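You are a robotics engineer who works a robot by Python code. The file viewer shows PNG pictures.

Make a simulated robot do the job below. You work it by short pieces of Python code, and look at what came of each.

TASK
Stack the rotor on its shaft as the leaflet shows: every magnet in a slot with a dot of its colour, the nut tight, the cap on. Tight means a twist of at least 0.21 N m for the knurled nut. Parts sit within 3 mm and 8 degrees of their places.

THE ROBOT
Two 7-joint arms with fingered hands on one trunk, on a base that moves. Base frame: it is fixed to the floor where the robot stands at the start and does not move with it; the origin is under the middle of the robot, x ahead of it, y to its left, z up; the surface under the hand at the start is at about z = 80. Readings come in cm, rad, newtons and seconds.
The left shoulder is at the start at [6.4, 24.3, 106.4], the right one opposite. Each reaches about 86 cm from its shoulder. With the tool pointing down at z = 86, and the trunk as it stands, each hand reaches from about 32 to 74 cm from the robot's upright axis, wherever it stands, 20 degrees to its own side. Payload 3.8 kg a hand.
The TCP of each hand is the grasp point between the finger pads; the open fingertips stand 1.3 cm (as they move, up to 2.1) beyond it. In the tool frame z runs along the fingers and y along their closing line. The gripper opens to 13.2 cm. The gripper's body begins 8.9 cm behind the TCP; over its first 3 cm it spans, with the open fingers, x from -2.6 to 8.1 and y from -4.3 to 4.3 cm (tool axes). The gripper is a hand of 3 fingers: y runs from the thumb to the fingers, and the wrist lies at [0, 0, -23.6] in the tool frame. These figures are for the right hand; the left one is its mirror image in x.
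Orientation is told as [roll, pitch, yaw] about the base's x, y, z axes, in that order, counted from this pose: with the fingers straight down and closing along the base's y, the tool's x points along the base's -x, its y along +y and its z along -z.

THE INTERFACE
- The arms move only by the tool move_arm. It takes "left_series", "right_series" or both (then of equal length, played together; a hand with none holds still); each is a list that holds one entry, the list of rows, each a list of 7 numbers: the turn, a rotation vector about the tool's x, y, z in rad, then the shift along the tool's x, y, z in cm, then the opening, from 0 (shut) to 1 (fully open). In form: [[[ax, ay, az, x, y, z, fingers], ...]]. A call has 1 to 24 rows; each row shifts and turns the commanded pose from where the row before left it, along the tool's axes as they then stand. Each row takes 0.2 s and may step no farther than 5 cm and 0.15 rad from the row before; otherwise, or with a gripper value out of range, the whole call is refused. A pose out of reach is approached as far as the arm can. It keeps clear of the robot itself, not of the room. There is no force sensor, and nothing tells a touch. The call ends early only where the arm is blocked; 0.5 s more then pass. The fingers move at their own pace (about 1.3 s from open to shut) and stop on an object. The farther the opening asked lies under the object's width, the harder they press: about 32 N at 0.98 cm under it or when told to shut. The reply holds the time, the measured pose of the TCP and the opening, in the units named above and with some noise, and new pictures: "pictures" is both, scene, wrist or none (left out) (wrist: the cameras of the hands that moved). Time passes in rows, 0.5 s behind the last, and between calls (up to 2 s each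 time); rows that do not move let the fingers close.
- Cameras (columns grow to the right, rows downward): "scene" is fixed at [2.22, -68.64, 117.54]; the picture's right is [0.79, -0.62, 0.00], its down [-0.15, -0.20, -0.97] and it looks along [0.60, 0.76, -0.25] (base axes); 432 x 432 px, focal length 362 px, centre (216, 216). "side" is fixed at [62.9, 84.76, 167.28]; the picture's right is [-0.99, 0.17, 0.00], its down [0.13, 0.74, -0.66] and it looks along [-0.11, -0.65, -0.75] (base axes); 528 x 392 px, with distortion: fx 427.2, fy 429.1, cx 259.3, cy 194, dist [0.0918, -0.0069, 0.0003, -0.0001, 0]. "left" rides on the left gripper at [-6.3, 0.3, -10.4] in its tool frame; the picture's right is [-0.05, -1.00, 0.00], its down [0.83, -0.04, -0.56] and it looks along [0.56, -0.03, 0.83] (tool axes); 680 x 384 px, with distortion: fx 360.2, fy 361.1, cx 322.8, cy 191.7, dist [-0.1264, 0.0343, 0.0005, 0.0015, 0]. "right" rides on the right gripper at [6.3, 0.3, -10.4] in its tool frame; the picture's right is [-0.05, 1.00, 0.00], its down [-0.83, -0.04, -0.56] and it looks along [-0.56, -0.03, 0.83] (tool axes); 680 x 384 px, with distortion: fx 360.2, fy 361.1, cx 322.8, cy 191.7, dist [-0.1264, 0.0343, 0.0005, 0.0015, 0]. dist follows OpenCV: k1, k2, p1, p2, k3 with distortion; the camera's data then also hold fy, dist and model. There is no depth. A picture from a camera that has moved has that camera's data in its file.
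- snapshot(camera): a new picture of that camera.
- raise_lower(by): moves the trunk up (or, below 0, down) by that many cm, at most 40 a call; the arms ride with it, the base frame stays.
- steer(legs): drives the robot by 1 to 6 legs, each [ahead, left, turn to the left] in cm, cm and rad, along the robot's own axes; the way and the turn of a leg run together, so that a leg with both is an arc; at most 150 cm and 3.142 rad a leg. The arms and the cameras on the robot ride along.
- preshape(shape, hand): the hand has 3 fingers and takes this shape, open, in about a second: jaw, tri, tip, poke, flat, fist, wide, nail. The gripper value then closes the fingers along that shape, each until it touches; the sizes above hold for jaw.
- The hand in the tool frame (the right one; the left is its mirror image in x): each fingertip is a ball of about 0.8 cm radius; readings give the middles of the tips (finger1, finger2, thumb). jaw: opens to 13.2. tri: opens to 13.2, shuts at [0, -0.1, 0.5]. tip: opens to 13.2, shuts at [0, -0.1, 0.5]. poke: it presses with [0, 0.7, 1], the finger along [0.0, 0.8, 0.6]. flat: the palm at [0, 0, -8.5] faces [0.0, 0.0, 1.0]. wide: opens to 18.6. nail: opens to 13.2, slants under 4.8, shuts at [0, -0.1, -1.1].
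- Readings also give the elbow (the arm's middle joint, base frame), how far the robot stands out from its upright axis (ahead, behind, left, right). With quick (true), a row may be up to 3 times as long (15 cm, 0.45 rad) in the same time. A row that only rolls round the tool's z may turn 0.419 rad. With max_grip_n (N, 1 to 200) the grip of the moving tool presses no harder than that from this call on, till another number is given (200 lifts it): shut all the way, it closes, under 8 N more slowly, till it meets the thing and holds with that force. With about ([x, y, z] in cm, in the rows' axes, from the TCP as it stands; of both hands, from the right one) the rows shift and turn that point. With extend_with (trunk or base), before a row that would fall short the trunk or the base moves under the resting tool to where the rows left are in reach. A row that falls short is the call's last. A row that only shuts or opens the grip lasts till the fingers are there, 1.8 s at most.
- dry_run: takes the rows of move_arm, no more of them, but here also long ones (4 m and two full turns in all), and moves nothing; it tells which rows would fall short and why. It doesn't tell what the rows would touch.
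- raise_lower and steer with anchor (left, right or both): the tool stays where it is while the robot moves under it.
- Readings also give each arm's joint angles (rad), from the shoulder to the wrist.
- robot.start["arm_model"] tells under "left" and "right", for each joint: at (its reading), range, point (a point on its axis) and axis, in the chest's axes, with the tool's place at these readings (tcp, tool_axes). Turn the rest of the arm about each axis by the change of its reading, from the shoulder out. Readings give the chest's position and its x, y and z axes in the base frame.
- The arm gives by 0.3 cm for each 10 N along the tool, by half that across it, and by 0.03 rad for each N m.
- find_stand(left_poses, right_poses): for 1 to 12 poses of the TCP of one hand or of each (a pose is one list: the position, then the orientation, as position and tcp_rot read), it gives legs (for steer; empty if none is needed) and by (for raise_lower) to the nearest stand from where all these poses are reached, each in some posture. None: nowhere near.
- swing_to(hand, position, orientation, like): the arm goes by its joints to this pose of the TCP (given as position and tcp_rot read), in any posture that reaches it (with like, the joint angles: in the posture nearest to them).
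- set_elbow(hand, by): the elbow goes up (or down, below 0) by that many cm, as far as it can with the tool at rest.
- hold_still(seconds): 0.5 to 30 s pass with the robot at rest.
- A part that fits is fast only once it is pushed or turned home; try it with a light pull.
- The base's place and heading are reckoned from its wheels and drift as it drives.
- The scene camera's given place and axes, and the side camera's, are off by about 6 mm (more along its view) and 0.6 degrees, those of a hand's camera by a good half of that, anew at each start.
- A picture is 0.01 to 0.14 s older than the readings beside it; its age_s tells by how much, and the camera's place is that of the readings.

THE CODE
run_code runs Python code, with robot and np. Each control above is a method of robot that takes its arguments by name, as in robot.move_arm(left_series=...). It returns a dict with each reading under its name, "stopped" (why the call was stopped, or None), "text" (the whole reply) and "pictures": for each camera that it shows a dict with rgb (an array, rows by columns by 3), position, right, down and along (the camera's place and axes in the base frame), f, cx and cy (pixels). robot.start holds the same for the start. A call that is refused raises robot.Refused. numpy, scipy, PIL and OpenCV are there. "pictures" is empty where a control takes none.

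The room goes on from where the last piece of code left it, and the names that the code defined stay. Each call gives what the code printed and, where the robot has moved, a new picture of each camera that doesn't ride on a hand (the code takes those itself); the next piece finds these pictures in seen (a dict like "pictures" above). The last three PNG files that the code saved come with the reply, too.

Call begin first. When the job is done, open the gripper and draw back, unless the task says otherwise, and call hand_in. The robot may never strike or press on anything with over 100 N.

Request:
begin()

```text
The code runs in /workdir/runs/start0.
t: 0.0
left_position: [28.8, 23.45, 114.54]
left_tcp_rot: [-0.001, -0.001, 0.002]
left_width: 13.19
left_shape: jaw
left_fingertips: [[-1.17, 7.46, 0.48], [1.19, 7.4, 0.54], [-0.01, -7.54, 0.38]]
left_joint angles: [0.255, 2.264, 1.079, 1.983, -0.62, 1.854, -0.48]
left_elbow: [14.19, 47.45, 127.61]
right_position: [29.63, -6.81, 112.69]
right_tcp_rot: [0.0, 0.0, 0.0]
right_width: 13.18
right_shape: jaw
right_fingertips: [[1.25, 7.4, 0.48], [-1.14, 7.41, 0.48], [0.05, -7.49, 0.38]]
right_joint angles: [2.314, 0.866, -0.73, 2.012, 2.276, -2.011, 0.37]
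right_elbow: [36.97, -32.01, 121.96]
trunk travel left (down, up): [-37.5, 10.7]
robot x, y, heading: [0.17, 0.16, 0.002]
stands out: [44.5, 28.0, 54.7, 39.1]
chest position: [4.09, -0.02, 107.4]
chest axes: [[0.8929, 0.0, -0.4503], [0.0, 1.0, 0.0], [0.4503, 0.0, 0.8929]]
at 0 s; pictures: scene, side
```

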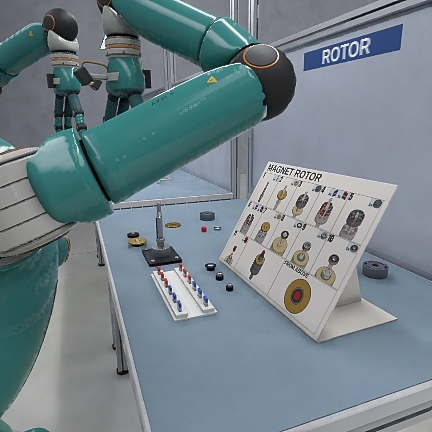

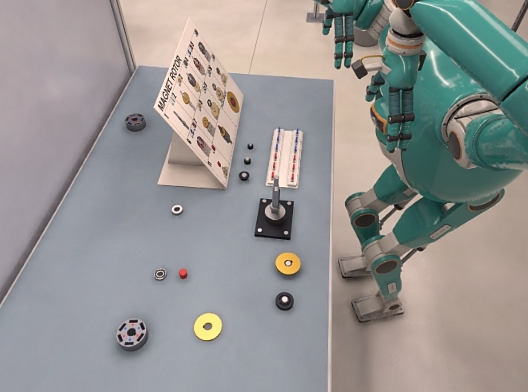

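```python
import pprint
from PIL import Image
for k,v in robot.start.items():
    if k not in('pictures','text'): print(k, v)
print(robot.start['pictures'].keys())
for k,p in robot.start['pictures'].items():
    print(k,{a:b for a,b in p.items() if a!='rgb'})
for c in ['left','right']:
    r=robot.snapshot(camera=c)
    p=r['pictures'][c]
    print({a:b for a,b in p.items() if a!='rgb'})
    Image.fromarray(p['rgb']).save(c+'.png')
```

```text
stopped None
t 0.0
left_position [28.8, 23.45, 114.54]
left_tcp_rot [-0.001, -0.001, 0.002]
left_width 13.19
left_shape jaw
left_fingertips [[-1.17, 7.46, 0.48], [1.19, 7.4, 0.54], [-0.01, -7.54, 0.38]]
left_joint angles [0.255, 2.264, 1.079, 1.983, -0.62, 1.854, -0.48]
left_elbow [14.19, 47.45, 127.61]
right_position [29.63, -6.81, 112.69]
right_tcp_rot [0.0, 0.0, 0.0]
right_width 13.18
right_shape jaw
right_fingertips [[1.25, 7.4, 0.48], [-1.14, 7.41, 0.48], [0.05, -7.49, 0.38]]
right_joint angles [2.314, 0.866, -0.73, 2.012, 2.276, -2.011, 0.37]
right_elbow [36.97, -32.01, 121.96]
trunk travel left (down, up) [-37.5, 10.7]
robot x, y, heading [0.17, 0.16, 0.002]
stands out [44.5, 28.0, 54.7, 39.1]
chest position [4.09, -0.02, 107.4]
chest axes [[0.8929, 0.0, -0.4503], [0.0, 1.0, 0.0], [0.4503, 0.0, 0.8929]]
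arm_model {'left': {'at': [0.25412, 2.26422, 1.07844, 1.98287, -0.61977, 1.85406, -0.47979], 'range': [[-1.15192, 2.96706], [-0.40143, 2.56563], [-2.56563, 2.56563], [0.03491, 2.51327], [-2.86234, 2.86234], [-2.00713, 2.00713], [-3.00197, 3.00197]], 'point': [[2.0, 17.39, 0.0], [2.51, 24.27, 0.06], [1.58, 31.74, 6.13], [0.15, 47.44, 22.56], [2.77, 40.73, 29.46], [8.24, 23.51, 38.58], [10.72, 23.51, 33.67]], 'axis': [[0.0, -0.9553, -0.2955], [0.9679, -0.0743, 0.2402], [0.0964, -0.7727, -0.6274], [0.9627, 0.2326, -0.1386], [-0.2704, 0.8507, -0.4508], [0.7911, 0.4632, 0.3995], [-0.4512, 0.001, 0.8924]], 'slides': [False, False, False, False, False, False, False], 'tcp': [18.9, 23.49, 17.49], 'tool_axes': [[-0.8924, -0.0018, -0.4512], [-0.0012, 1.0, -0.0017], [0.4512, -0.001, -0.8924]]}, 'right': {'at': [2.315, 0.86499, -0.7292, 2.01149, 2.27539, -2.0101, 0.37071], 'range': [[-1.15192, 2.96706], [-0.40143, 2.56563], [-2.56563, 2.56563], [0.03491, 2.51327], [-2.86234, 2.86234], [-2.00713, 2.00713], [-3.00197, 3.00197]], 'point': [[2.0, -17.39, 0.0], [3.5, -23.28, 3.27], [9.51, -26.59, 10.09], [22.81, -32.04, 27.73], [19.55, -23.95, 32.57], [9.75, -6.88, 37.26], [12.23, -6.88, 32.35]], 'axis': [[0.0, -0.9553, 0.2955], [0.6774, -0.2174, -0.7028], [0.6213, -0.3424, 0.7048], [-0.745, -0.5368, 0.396], [-0.4846, 0.8435, 0.2317], [0.8318, 0.3624, 0.4205], [0.4511, 0.0002, -0.8925]], 'slides': [False, False, False, False, False, False, False], 'tcp': [20.41, -6.87, 16.16], 'tool_axes': [[-0.8925, -0.0001, -0.4511], [-0.0002, 1.0, 0.0001], [0.4511, 0.0002, -0.8925]]}}
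dict_keys(['scene', 'right', 'left', 'side'])
scene {'position': array([  2.22, -68.64, 117.54]), 'right': array([ 0.7875, -0.6163,  0.    ]), 'down': array([-0.155 , -0.1981, -0.9678]), 'along': array([ 0.5965,  0.7622, -0.2516]), 'f': 362.4, 'cx': 216.0, 'cy': 216.0, 'age_s': 0.036}
right {'position': array([ 23.3 ,  -6.61, 123.05]), 'right': array([5.170e-02, 9.987e-01, 3.000e-04]), 'down': array([ 0.83  , -0.0432,  0.5561]), 'along': array([ 0.5553, -0.0285, -0.8312]), 'f': 360.2, 'cx': 322.8, 'cy': 191.7, 'fy': 361.1, 'dist': array([-0.1264,  0.0343,  0.0005,  0.0015,  0.    ]), 'model': 'radial', 'age_s': 0.018}
left {'position': array([ 35.14,  23.8 , 124.86]), 'right': array([ 0.054 , -0.9986,  0.0023]), 'down': array([-0.8304, -0.0436,  0.5554]), 'along': array([-0.5546, -0.032 , -0.8315]), 'f': 360.2, 'cx': 322.8, 'cy': 191.7, 'fy': 361.1, 'dist': array([-0.1264,  0.0343,  0.0005,  0.0015,  0.    ]), 'model': 'radial', 'age_s': 0.026}
side {'position': array([ 62.9 ,  84.76, 167.28]), 'right': array([-0.9861,  0.1661,  0.    ]), 'down': array([ 0.1251,  0.743 , -0.6575]), 'along': array([-0.1092, -0.6484, -0.7534]), 'f': 427.2, 'cx': 259.3, 'cy': 194.0, 'fy': 429.1, 'dist': array([ 0.0918, -0.0069,  0.0003, -0.0001,  0.    ]), 'model': 'radial', 'age_s': 0.015}
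{'position': array([ 35.14,  23.8 , 124.86]), 'right': array([ 0.054 , -0.9986,  0.0023]), 'down': array([-0.8304, -0.0436,  0.5554]), 'along': array([-0.5546, -0.032 , -0.8315]), 'f': 360.2, 'cx': 322.8, 'cy': 191.7, 'fy': 361.1, 'dist': array([-0.1264,  0.0343,  0.0005,  0.0015,  0.    ]), 'model': 'radial', 'age_s': 0.026}
{'position': array([ 23.3 ,  -6.61, 123.05]), 'right': array([5.170e-02, 9.987e-01, 3.000e-04]), 'down': array([ 0.83  , -0.0432,  0.5561]), 'along': array([ 0.5553, -0.0285, -0.8312]), 'f': 360.2, 'cx': 322.8, 'cy': 191.7, 'fy': 361.1, 'dist': array([-0.1264,  0.0343,  0.0005,  0.0015,  0.    ]), 'model': 'radial', 'age_s': 0.018}
at 0 s; pictures: left.png, right.png
```

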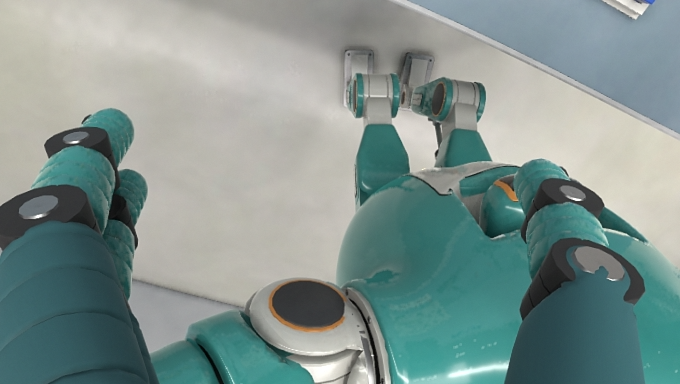

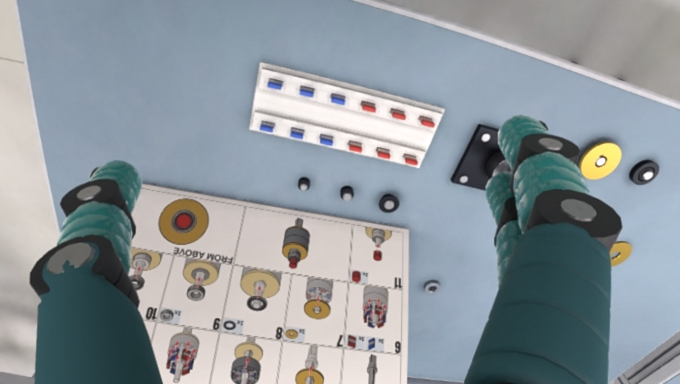

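```python
import cv2, numpy as np
from scipy.spatial.transform import Rotation as Rot
np.set_printoptions(precision=3, suppress=True, linewidth=160)
R0=np.diag([-1.,1,-1])
def rpy2R(rpy): return Rot.from_euler('xyz',rpy).as_matrix()@R0
def R2rpy(R): return Rot.from_matrix(R@R0.T).as_euler('xyz')
def Kd(p):
    K=np.array([[p['f'],0,p['cx']],[0,p.get('fy',p['f']),p['cy']],[0,0,1.]])
    return K,np.array(p.get('dist',np.zeros(5)),float)
def camR(p):
    M=np.array([p['right'],p['down'],p['along']],float)
    U,_,Vt=np.linalg.svd(M); return U@Vt
def ray(p,uv):
    K,d=Kd(p)
    n=cv2.undistortPointsIter(np.array(uv,float).reshape(-1,1,2),K,d,None,None,(3,50,1e-9)).reshape(-1,2)
    v=np.c_[n,np.ones(len(n))]@camR(p)
    v/=np.linalg.norm(v,axis=1)[:,None]
    return v[0] if np.ndim(uv)==1 else v
def onz(p,uv,z):
    v=ray(p,uv);o=np.array(p['position'])
    if v.ndim==1: return o+v*(z-o[2])/v[2]
    return o+v*((z-o[2])/v[:,2])[:,None]
def proj(p,X):
    K,d=Kd(p); X1=np.array(X,float).reshape(-1,3)
    Xc=(X1-np.array(p['position']))@camR(p).T
    uv,_=cv2.projectPoints(Xc,np.zeros(3),np.zeros(3),K,d)
    uv=uv.reshape(-1,2)
    return uv[0] if np.ndim(X)==1 else uv
def tri(obs):
    A=np.zeros((3,3));b=np.zeros(3)
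    for p,uv in obs:
        v=ray(p,uv);M=np.eye(3)-np.outer(v,v);A+=M;b+=M@np.array(p['position'])
    X=np.linalg.solve(A,b)
    return X,[np.round(proj(p,X)-np.array(uv),1) for p,uv in obs]
def save(img,name,scale=1,rot=False,box=None):
    if isinstance(img,dict): img=img['rgb']
    if box is not None: img=img[box[1]:box[3],box[0]:box[2]]
    if rot: img=img[::-1,::-1]
    img=np.ascontiguousarray(img)
    if scale!=1: img=cv2.resize(img,None,fx=scale,fy=scale,interpolation=cv2.INTER_CUBIC)
    Image.fromarray(img).save(name)
S=robot.start['pictures']
side=S['side'];scn=S['scene'];rp=S['right']
for n,a,b in [('yellow',(288,263),(601,159)),('black',(285,300),(646,172)),('sp1',(244,176),(389,203)),('sp2',(247,161),(347,193)),('sp3',(250,146),(304,184)),('nut',(177,210),(432,287))]:
    print(n,tri([(side,a),(rp,b)]))
for n,a in [('rotor1',(131,333)),('rotor2',(135,121)),('yellow2',(208,326)),('bear',(160,274)),('cap',(183,273)),('base',(274,218)),('leafBL',(226,190)),('table',(330,390)),('table',(333,80))]:
    print(n,onz(side,a,80))
save(side,'side.png',2.5); save(scn,'scene.png',2.5)
```

```text
yellow (array([47.663, 32.154, 80.517]), [array([-2.1, -0.7]), array([ 2.3, -3. ])])
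black (array([50.342, 41.011, 80.108]), [array([-2.7, -0.9]), array([ 2.9, -3.4])])
sp1 (array([53.83 ,  1.828, 80.1  ]), [array([-1.8, -1.3]), array([ 2.2, -3.8])])
sp2 (array([52.027, -4.289, 79.75 ]), [array([-1.6, -1.3]), array([ 2.1, -3.6])])
sp3 (array([ 50.16 , -10.365,  79.837]), [array([-1.4, -1.2]), array([ 2. , -3.4])])
nut (array([72.907, 10.658, 79.769]), [array([-1.9, -1.7]), array([ 1.9, -3.3])])
rotor1 [83.001 42.979 80.   ]
rotor2 [ 83.782 -26.79   80.   ]
yellow2 [67.123 44.322 80.   ]
bear [76.993 29.97  80.   ]
cap [71.764 30.626 80.   ]
base [47.864 18.362 80.   ]
leafBL [58.982  6.714 80.   ]
table [45.144 60.682 80.   ]
table [ 16.149 -37.932  80.   ]
at 0 s; pictures: side.png, scene.png
```

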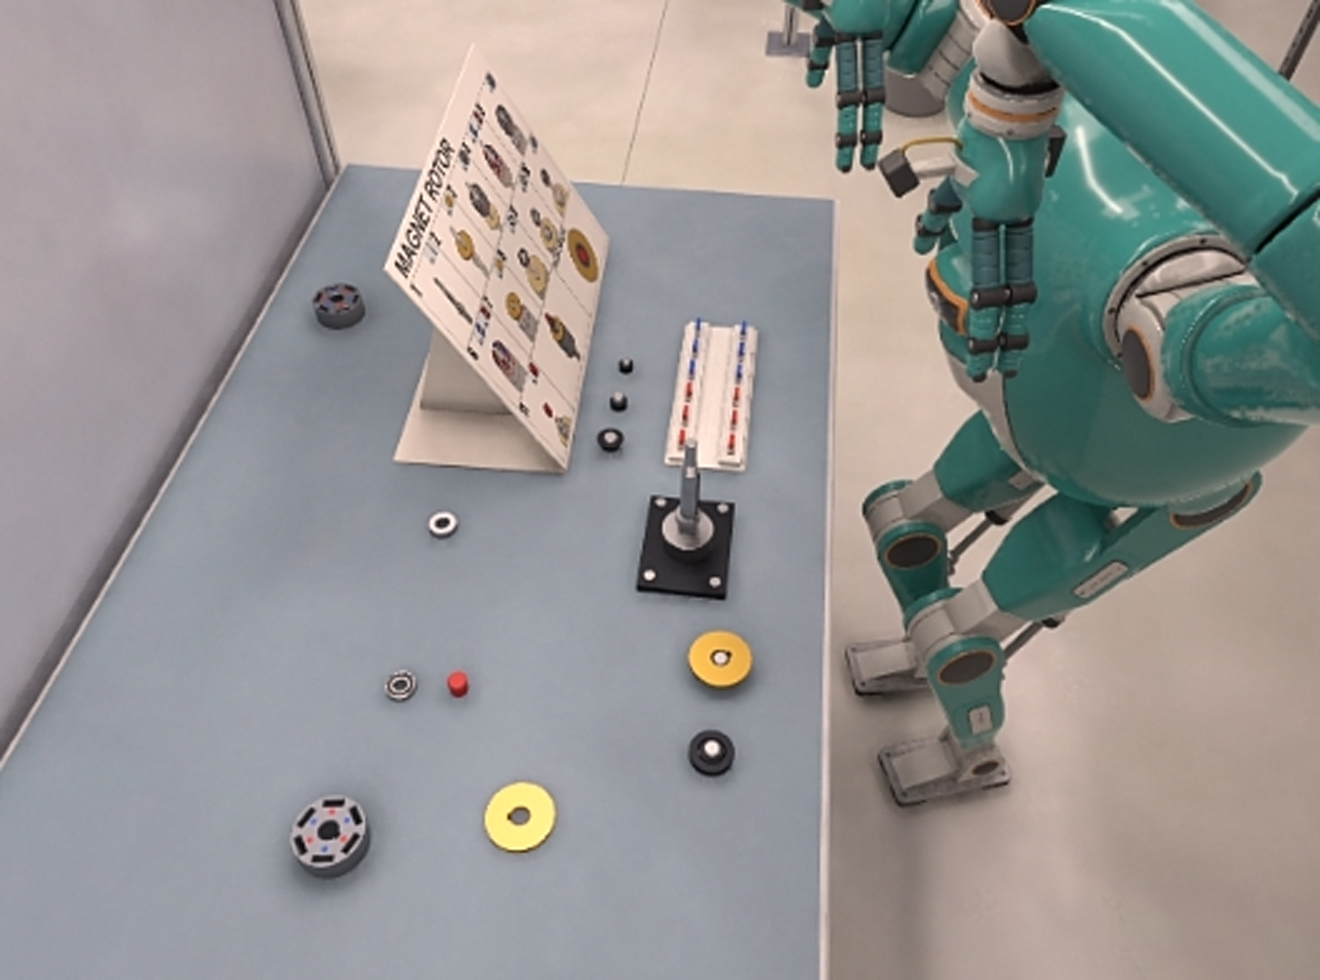

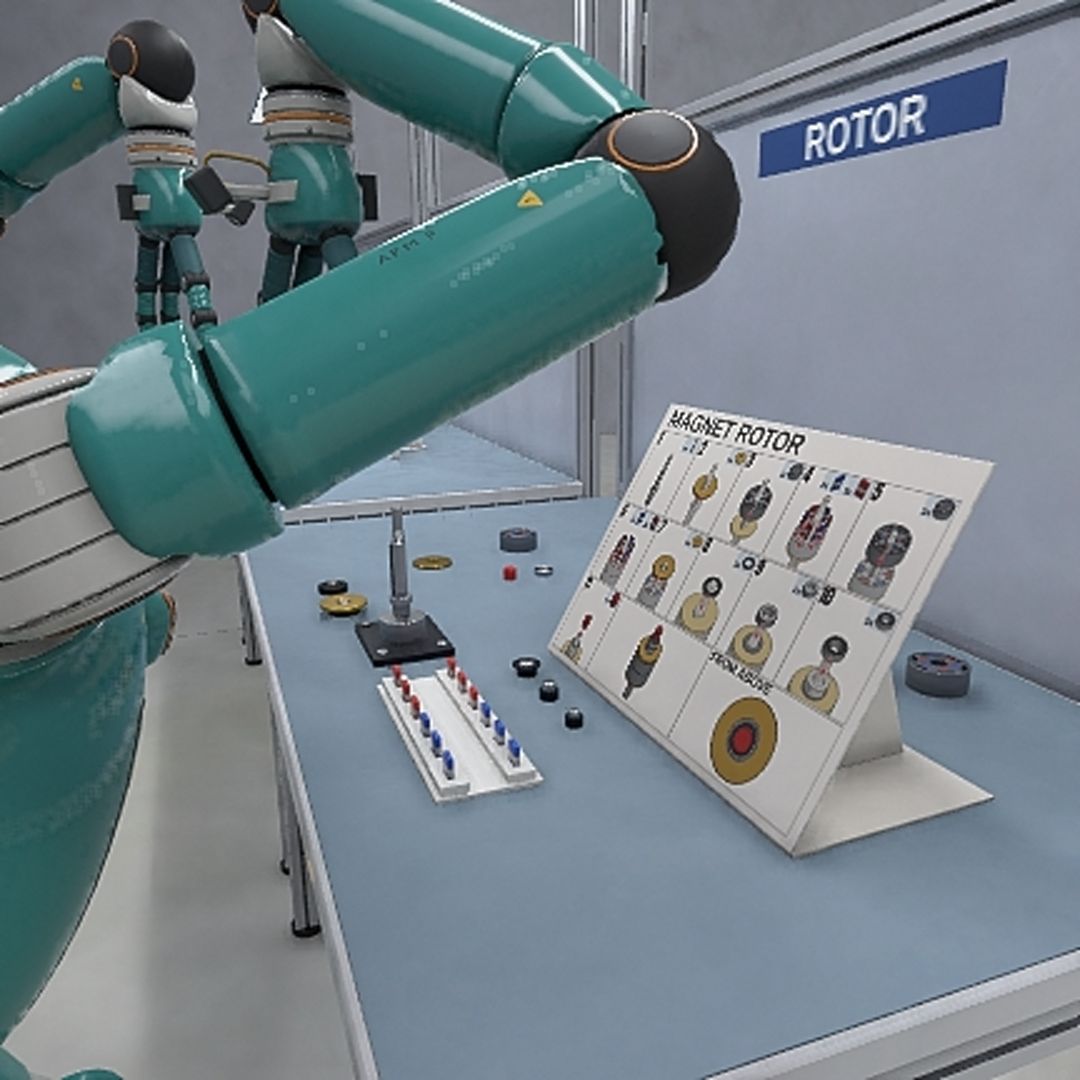

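```python
LC={}
for n,a,b in [('TL',(672,404),(385,266)),('TR',(994,463),(473,44)),('BL',(549,652),(567,470)),('BR',(797,855),(609,236)),('shafttop',(397,509),(690,441))]:
    X,e=tri([(scn,np.array(a)/2.5),(side,np.array(b)/2.5)]);LC[n]=X;print(n,X,e)
last={k:v for k,v in robot.start.items()}
CMD={}
def upd(r):
    global last
    for k,v in r.items(): last[k]=v
    if r.get('stopped'): print('STOPPED',r['stopped'])
    return r
def meas(h): return np.array(last[h+'_position'],float),rpy2R(last[h+'_tcp_rot'])
def sync(h):
    CMD[h]=meas(h)
GR={'left':1.,'right':1.}
for h in('left','right'): sync(h)
def mkrows(p0,Ra,p1,Rb,g,step=4.,astep=0.14,n=None):
    rv=Rot.from_matrix(Ra.T@Rb).as_rotvec()
    d=np.array(p1,float)-p0
    if n is None: n=max(1,int(np.ceil(np.linalg.norm(d)/step-1e-9)),int(np.ceil(np.linalg.norm(rv)/astep-1e-9)))
    rows=[];R=Ra.copy()
    for i in range(n):
        rows.append([*map(float,rv/n),*map(float,R.T@d/n),float(g)])
        R=R@Rot.from_rotvec(rv/n).as_matrix()
    return rows
def goto(h,p=None,R=None,g=None,step=4.,astep=0.14,pics=None,n=None,hold=0,**kw):
    p0,Ra=CMD[h]
    p=p0 if p is None else np.array(p,float)
    R=Ra if R is None else (rpy2R(R) if np.ndim(R)==1 else np.array(R))
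    if g is None: g=GR[h]
    rows=mkrows(p0,Ra,p,R,g,step,astep,n)+[[0,0,0,0,0,0,float(g)]]*hold
    for i in range(0,len(rows),24):
        a={h+'_series':[rows[i:i+24]]}
        if pics and i+24>=len(rows): a['pictures']=pics
        r=upd(robot.move_arm(**a,**kw))
        GR[h]=g
        if r.get('stopped'):
            print(r['text']);sync(h);return r
    CMD[h]=(p,R)
    pm,Rm=meas(h)
    e=np.linalg.norm(pm-p);ea=np.linalg.norm(Rot.from_matrix(R.T@Rm).as_rotvec())
    if e>0.4 or ea>0.03: print('DEV',pm-p,ea, r['text'][-400:])
    return r
def dry(h,p,R):
    p0,Ra=CMD[h]
    R=(rpy2R(R) if np.ndim(R)==1 else np.array(R))
    rows=mkrows(p0,Ra,p,R,GR[h])
    if len(rows)>24: rows=mkrows(p0,Ra,p,R,GR[h],n=24)
    return robot.dry_run(**{h+'_series':[rows]})
def snap(c):
    r=upd(robot.snapshot(camera=c));return r['pictures'][c]
def st(h):
    print(h,last[h+'_position'],last[h+'_tcp_rot'],'w',last[h+'_width'],'q',last[h+'_joint angles'],'elb',last[h+'_elbow'])
ctr=(LC['TL']+LC['TR']+LC['BL']+LC['BR'])/4
ex=(LC['TR']+LC['BR']-LC['TL']-LC['BL'])/2; ey=(LC['TL']+LC['TR']-LC['BL']-LC['BR'])/2
print(ctr,ex,ey,np.linalg.norm(ex),np.linalg.norm(ey))
nrm=np.cross(ex,ey);nrm/=np.linalg.norm(nrm);print(nrm)
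r=dry('right',[38,-10,108],[0,-0.3,-0.28]);print(r)
```

```text
TL [ 73.999   0.945 106.368] [array([-2.7,  2.6]), array([-3. , -3.5])]
TR [ 63.174 -39.484 106.305] [array([-4.4,  5.1]), array([-1.8, -3.8])]
BL [59.668  5.019 79.987] [array([-4.2,  1.8]), array([-4. , -2.2])]
BR [ 48.909 -35.91   80.429] [array([-6. ,  3.5]), array([-2.8, -2.3])]
shafttop [48.695 17.792 95.633] [array([-3.7,  1. ]), array([-4.2, -1.6])]
[ 61.438 -17.358  93.272] [-10.793 -40.679   0.189] [14.298 -3.824 26.128] 42.0867379122344 30.029093414579176
[-0.84   0.225  0.493]
{'stopped': None, 'text': 'every row is in reach\nright fingertips at the last pose, as now bent (base frame): [[39.1, -2.7, 107.2], [41.3, -3.3, 107.9], [36.0, -17.3, 107.6]]', 'every row is in reach': '', 'right fingertips at the last pose, as now bent (base frame)': [[39.1, -2.7, 107.2], [41.3, -3.3, 107.9], [36.0, -17.3, 107.6]], 'pictures': {}}
at 0 s; pictures: scene, side
```

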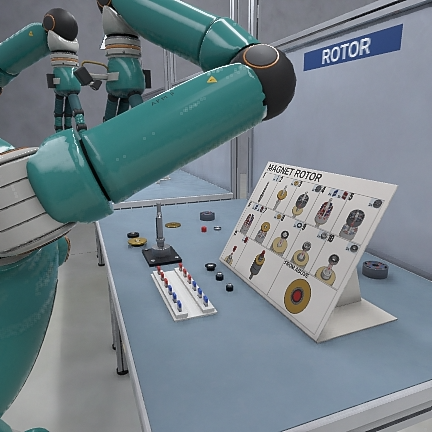

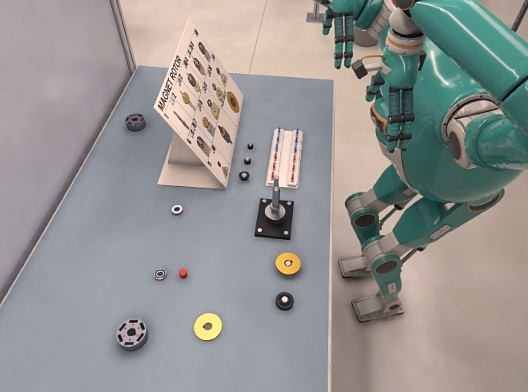

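```python
CAMOFF={'right':np.array([6.3,0.3,-10.4]),'left':np.array([-6.3,0.3,-10.4])}
Rl=rpy2R([0,-0.46,-0.262])
cam=ctr+27*nrm
tcp=cam-Rl@CAMOFF['right'];print(tcp)
print(dry('right',tcp,Rl)['text'])
r=goto('right',tcp,Rl,step=3,astep=0.08)
st('right')
p=snap('right');save(p,'a.png',2,rot=True)
```

```text
[ 48.58  -14.223 100.058]
every row is in reach
right fingertips at the last pose, as now bent (base frame): [[49.7, -6.9, 99.1], [51.7, -7.5, 100.1], [46.8, -21.6, 99.7]]
right [48.57, -14.33, 100.03] [-0.001, -0.461, -0.257] w 13.18 q [2.213, 1.176, -1.26, 2.168, 1.51, -1.682, 0.157] elb [33.53, -40.99, 119.29]
at 2 s; pictures: scene, side, a.png
```

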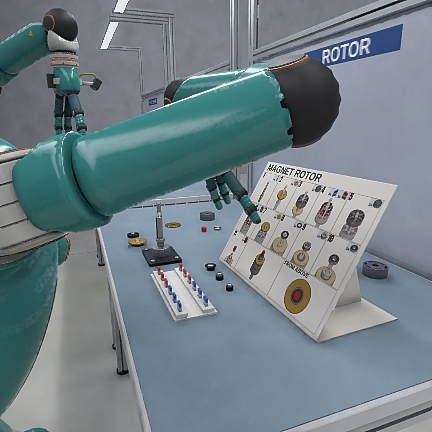

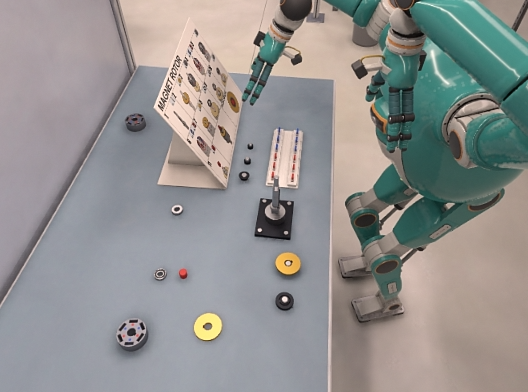

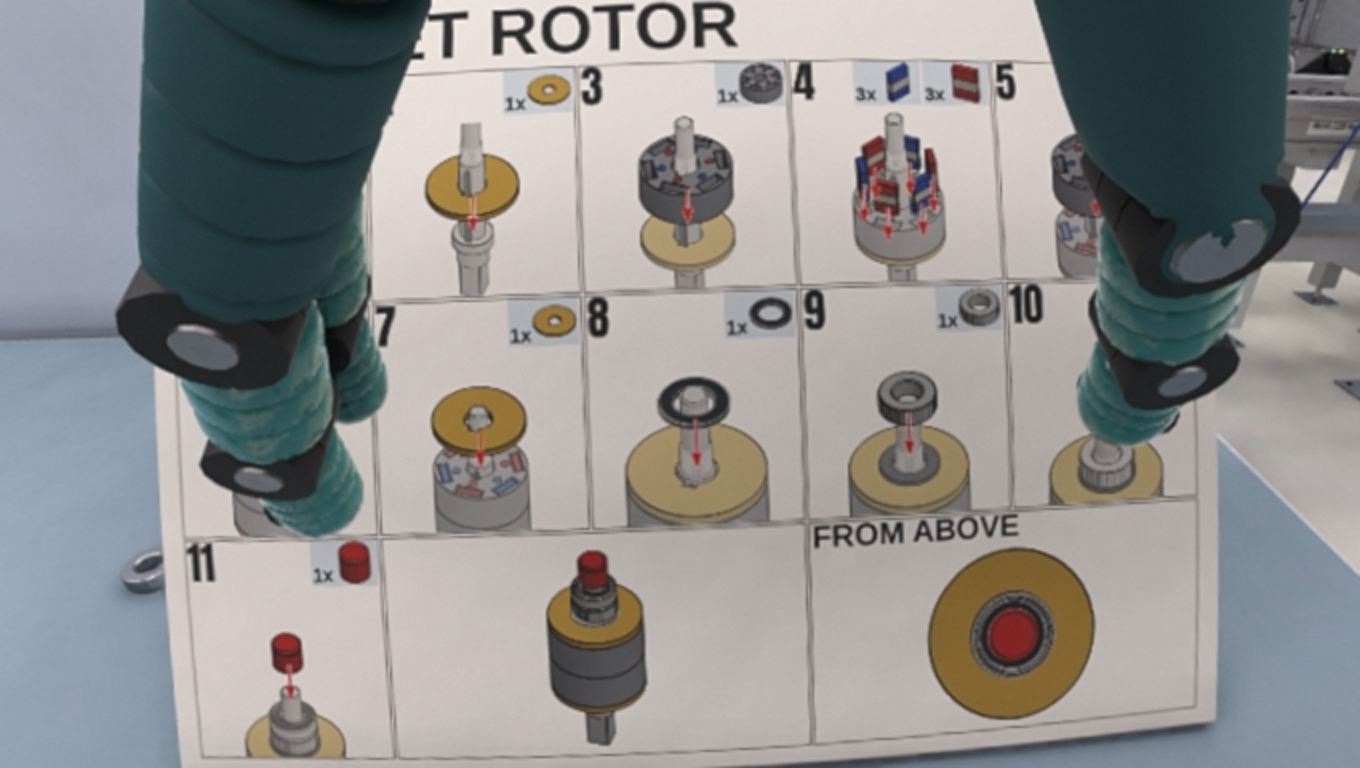

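```python
exu=ex/np.linalg.norm(ex);eyu=ey/np.linalg.norm(ey)
LP=[]
for i,(u,v) in enumerate([(-12,3),(0,3),(13,3)]):
    cam=ctr+19*nrm+u*exu+v*eyu
    tcp=cam-Rl@CAMOFF['right']
    d=dry('right',tcp,Rl)['text'];print(d[:100])
    r=goto('right',tcp,Rl,step=3,astep=0.08)
    st('right')
    p=snap('right');LP.append(p);save(p,f'l{i}.png',3,rot=True,box=(100,0,560,384))
```

```text
every row is in reach
right fingertips at the last pose, as now bent (base frame): [[60.9, 2.5, 97.7
right [59.83, -4.93, 98.68] [0.0, -0.459, -0.26] w 13.18 q [2.22, 0.796, -1.342, 1.604, 1.382, -1.618, -0.026] elb [39.29, -30.0, 117.3]
every row is in reach
right fingertips at the last pose, as now bent (base frame): [[57.8, -9.1, 97.
right [56.78, -16.41, 98.71] [0.004, -0.46, -0.26] w 13.18 q [2.161, 1.166, -1.312, 1.915, 1.417, -1.587, -0.084] elb [34.47, -41.39, 117.11]
every row is in reach
right fingertips at the last pose, as now bent (base frame): [[54.4, -21.6, 97
right [53.41, -29.12, 98.7] [0.004, -0.46, -0.26] w 13.18 q [2.065, 1.564, -1.278, 2.086, 1.464, -1.489, -0.298] elb [25.04, -50.02, 117.18]
at 6 s; pictures: scene, side, l0.png, l1.png, l2.png
```

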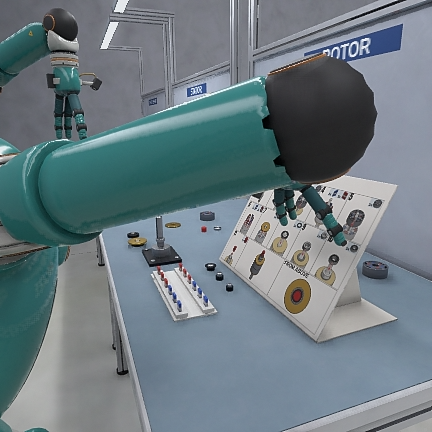

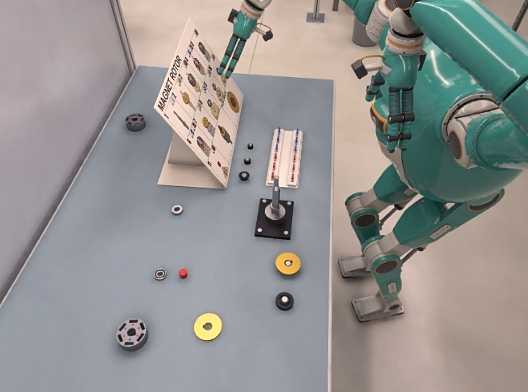

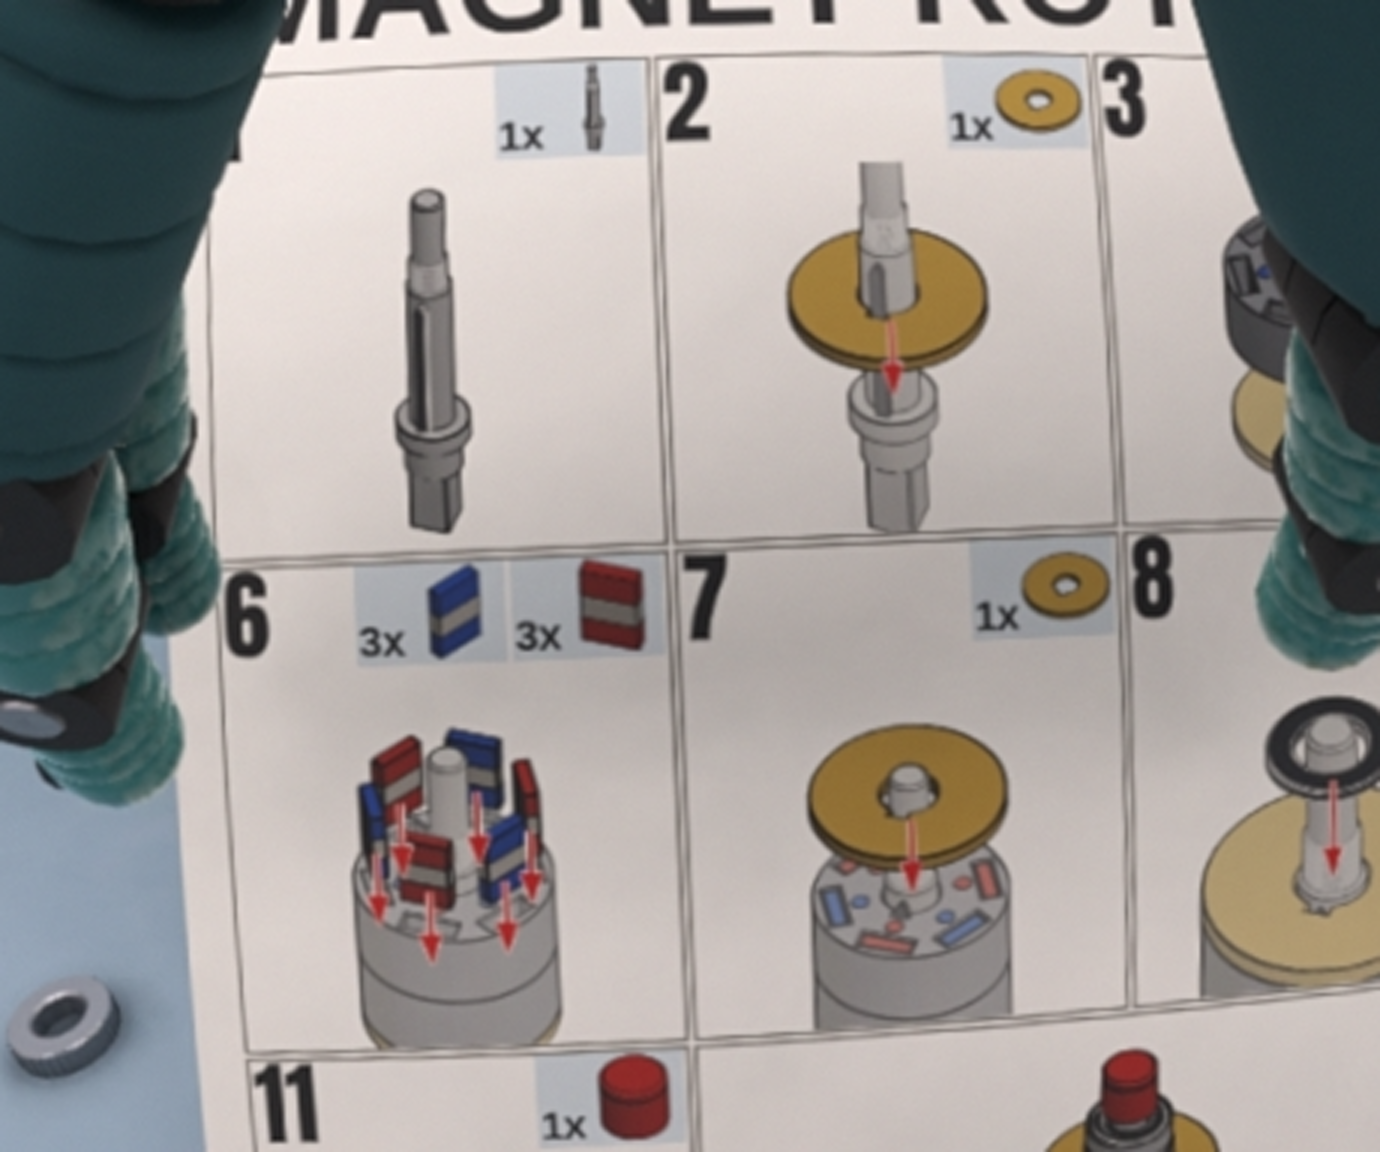

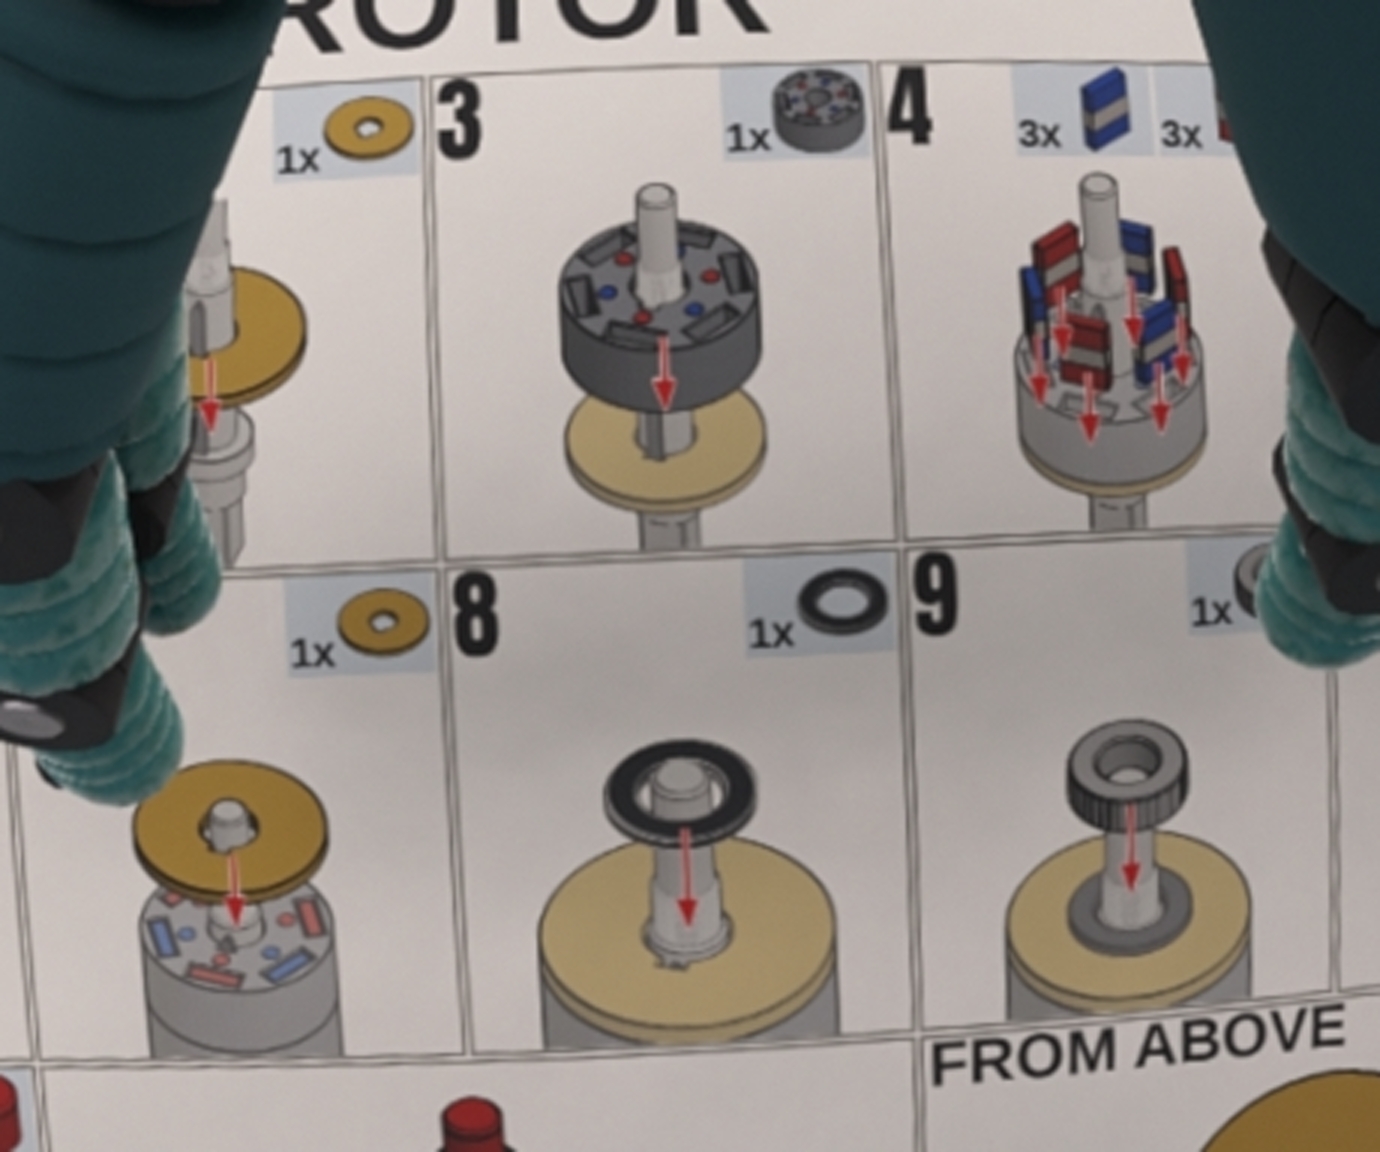

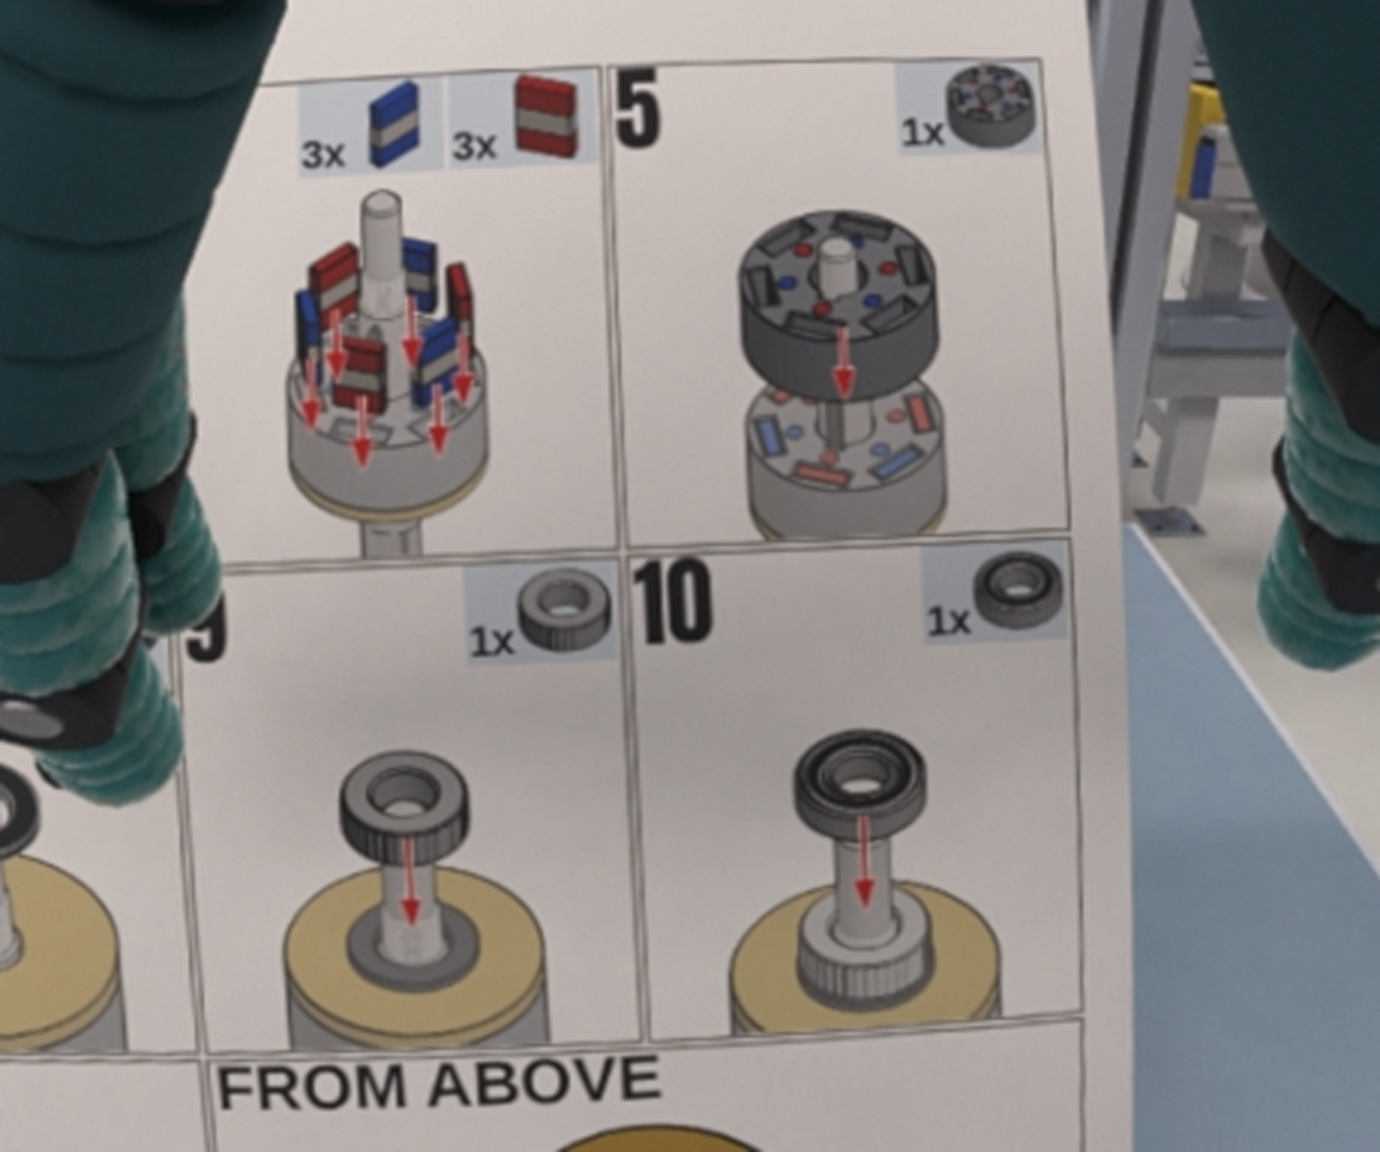

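```python
YAW=-0.286
goto('right',[42,-22,104],Rl,step=3)
goto('right',[45,-5,97],[0,0,YAW],step=3,astep=0.08)
st('right')
P1=snap('right');save(P1,'a.png',2,rot=True)
for i in range(4):
    p=snap('right');print(p['position'],p['right'],p['along'],last['right_position'],last['right_tcp_rot'])
print(last['text'])
```

```text
right [45.03, -5.17, 96.91] [0.003, -0.006, -0.281] w 13.18 q [2.236, 0.93, -1.306, 1.841, 1.888, -1.625, 0.134] elb [37.58, -34.17, 118.43]
[ 39.05  -3.18 107.37] [0.327 0.945 0.002] [ 0.528 -0.181 -0.83 ] [45.03, -5.17, 96.91] [0.003, -0.006, -0.281]
[ 39.05  -3.18 107.37] [0.327 0.945 0.002] [ 0.528 -0.181 -0.83 ] [45.03, -5.17, 96.91] [0.003, -0.006, -0.281]
[ 39.05  -3.18 107.37] [0.327 0.945 0.002] [ 0.528 -0.181 -0.83 ] [45.03, -5.17, 96.91] [0.003, -0.006, -0.281]
[ 39.05  -3.18 107.37] [0.327 0.945 0.002] [ 0.528 -0.181 -0.83 ] [45.03, -5.17, 96.91] [0.003, -0.006, -0.281]
taken
at 10 s; pictures: scene, side, a.png
```

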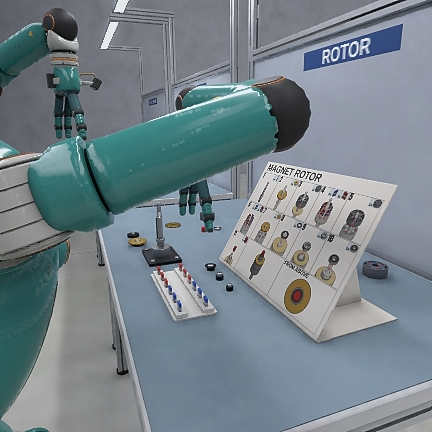

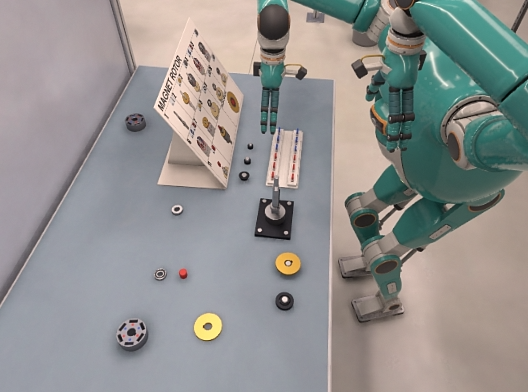

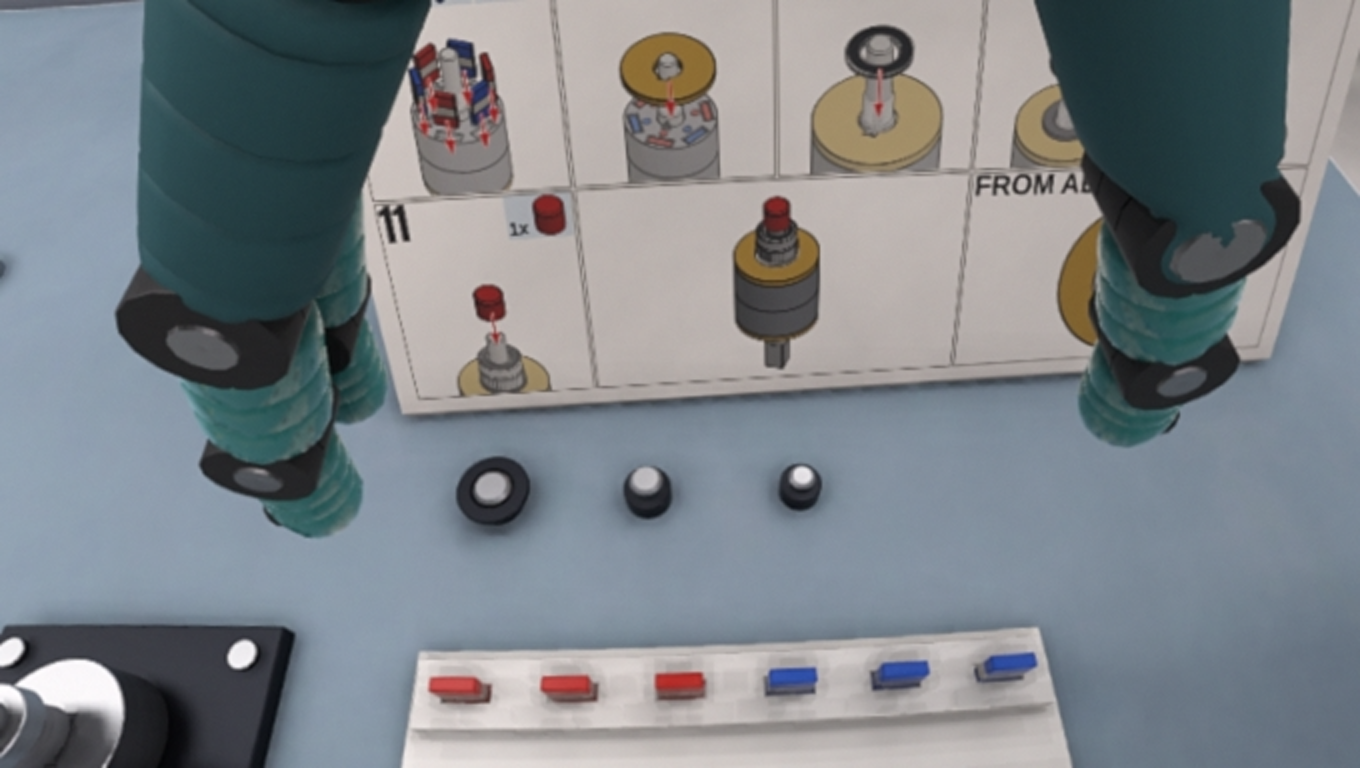

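```python
for i in range(6):
    r=upd(robot.hold_still(seconds=0.5))
    p=snap('right');print(p['position'],np.round(p['right'],4).tolist(),np.round(p['along'],4).tolist(),last['right_position'],last['right_tcp_rot'])
    pm,Rm=meas('right')
    print('   in tool',Rm.T@(p['position']-pm),(Rm.T@p['right']).round(4).tolist(),(Rm.T@p['along']).round(4).tolist())
print(r['text'])
print(CMD['right'][0],R2rpy(CMD['right'][1]))
```

```text
[ 39.05  -3.18 107.36] [0.3266, 0.9451, 0.0019] [0.5286, -0.181, -0.8293] [45.05, -5.17, 96.89] [0.003, -0.006, -0.281]
   in tool [  6.254   0.28  -10.507] [-0.0517, 0.9986, 0.0014] [-0.5531, -0.0298, 0.8325]
[ 39.05  -3.18 107.36] [0.3267, 0.9451, 0.0017] [0.5285, -0.1812, -0.8293] [45.05, -5.18, 96.89] [0.003, -0.006, -0.281]
   in tool [  6.256   0.289 -10.507] [-0.0518, 0.9986, 0.0016] [-0.553, -0.03, 0.8325]
[ 39.06  -3.18 107.36] [0.3268, 0.9451, 0.0017] [0.5286, -0.1812, -0.8293] [45.05, -5.18, 96.89] [0.003, -0.006, -0.283]
   in tool [  6.247   0.279 -10.507] [-0.0499, 0.9988, 0.0016] [-0.5532, -0.0289, 0.8326]
[ 39.05  -3.18 107.36] [0.3267, 0.9451, 0.0017] [0.5286, -0.1812, -0.8293] [45.05, -5.18, 96.89] [0.003, -0.006, -0.281]
   in tool [  6.256   0.289 -10.507] [-0.0518, 0.9986, 0.0016] [-0.5531, -0.03, 0.8325]
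[ 39.05  -3.18 107.36] [0.3266, 0.9451, 0.0017] [0.5286, -0.1812, -0.8293] [45.04, -5.17, 96.89] [0.003, -0.006, -0.281]
   in tool [  6.244   0.282 -10.507] [-0.0517, 0.9986, 0.0016] [-0.5531, -0.03, 0.8325]
[ 39.05  -3.18 107.36] [0.3266, 0.9451, 0.0017] [0.5286, -0.1812, -0.8293] [45.04, -5.17, 96.89] [0.003, -0.006, -0.281]
   in tool [  6.244   0.282 -10.507] [-0.0517, 0.9986, 0.0016] [-0.5531, -0.03, 0.8325]
t: 12.8
left_position: [28.8, 23.45, 114.54]
left_tcp_rot: [-0.001, -0.001, 0.002]
left_width: 13.19
left_shape: jaw
left_fingertips: [[-1.17, 7.46, 0.48], [1.19, 7.4, 0.54], [-0.01, -7.54, 0.38]]
left_joint angles: [0.265, 2.267, 1.08, 1.974, -0.614, 1.864, -0.48]
left_elbow: [14.8, 47.28, 127.16]
right_position: [45.04, -5.17, 96.89]
right_tcp_rot: [0.003, -0.006, -0.281]
right_width: 13.18
right_shape: jaw
right_fingertips: [[1.25, 7.4, 0.48], [-1.14, 7.41, 0.48], [0.05, -7.49, 0.38]]
right_joint angles: [2.236, 0.93, -1.304, 1.843, 1.888, -1.625, 0.134]
right_elbow: [37.58, -34.17, 118.43]
trunk travel left (down, up): [-37.5, 10.7]
robot x, y, heading: [0.17, 0.16, 0.002]
stands out: [49.3, 28.0, 54.7, 39.6]
chest position: [4.16, -0.13, 107.05]
chest axes: [[0.8902, 0.0, -0.4555], [0.0, 1.0, 0.0], [0.4555, 0.0, 0.8902]]
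[45. -5. 97.] [ 0.     0.    -0.286]
at 13 s; pictures: scene, side
```

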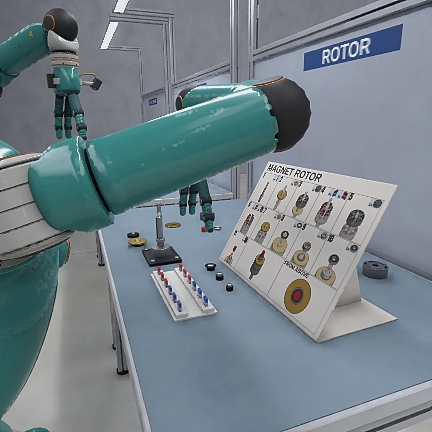

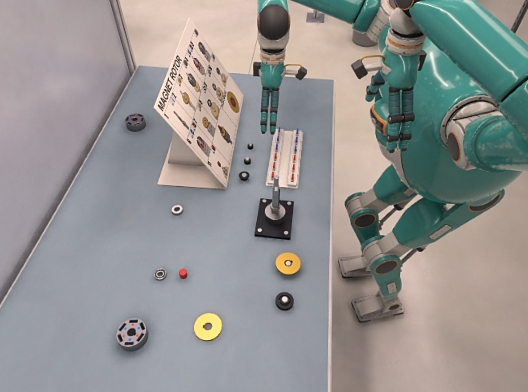

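```python
nv=np.array([np.cos(YAW),np.sin(YAW),0]);tv=np.array([-np.sin(YAW),np.cos(YAW),0])
def nt(X): return np.array([X@nv,X@tv,X[2]])
for n,a,z in [('farR',(139,66),80),('nearR',(334,80),80),('foot',(315,18),0),('bin',(366,40),0),('wall',(0,305),80),('core2',(135,119),82.2),('core1',(131,332),82.2)]:
    X=onz(side,a,z);print(n,X,nt(X))
print(robot.find_stand(right_poses=[[83.3,-25,82,0,0,YAW]]))
print(robot.find_stand(left_poses=[[83.3,-25,82,0,0,YAW]]))
print(robot.find_stand(right_poses=[[82.4,44,82,0,0,YAW]]))
print(robot.find_stand(left_poses=[[82.4,44,82,0,0,YAW]]))
```

```text
farR [ 82.792 -57.498  80.   ] [ 95.65  -31.806  80.   ]
nearR [ 15.807 -37.869  80.   ] [ 25.849 -31.872  80.   ]
foot [ -35.247 -233.053    0.   ] [  31.933 -233.53     0.   ]
bin [ -64.092 -194.423    0.   ] [  -6.638 -204.607    0.   ]
wall [110.42   31.461  80.   ] [97.059 61.334 80.   ]
core2 [ 83.27  -24.945  82.2  ] [86.925 -0.439 82.2  ]
core1 [82.502 43.821 82.2  ] [66.789 65.316 82.2  ]
{'stopped': None, 'text': 'legs: [[15.0, 0.0, 0.0], [0.0, 0.0, 0.524]]\nby: 0.0', 'legs': [[15.0, 0.0, 0.0], [0.0, 0.0, 0.524]], 'by': 0.0, 'pictures': {}}
{'stopped': None, 'text': 'legs: [[45.0, -67.5, 0.0]]\nby: 0.0', 'legs': [[45.0, -67.5, 0.0]], 'by': 0.0, 'pictures': {}}
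{'stopped': None, 'text': 'legs: [[30.0, 45.0, 0.0]]\nby: 0.0', 'legs': [[30.0, 45.0, 0.0]], 'by': 0.0, 'pictures': {}}
{'stopped': None, 'text': 'legs: [[22.5, 15.0, 0.0], [0.0, 0.0, -0.262]]\nby: 0.0', 'legs': [[22.5, 15.0, 0.0], [0.0, 0.0, -0.262]], 'by': 0.0, 'pictures': {}}
at 13 s; pictures: scene, side
```

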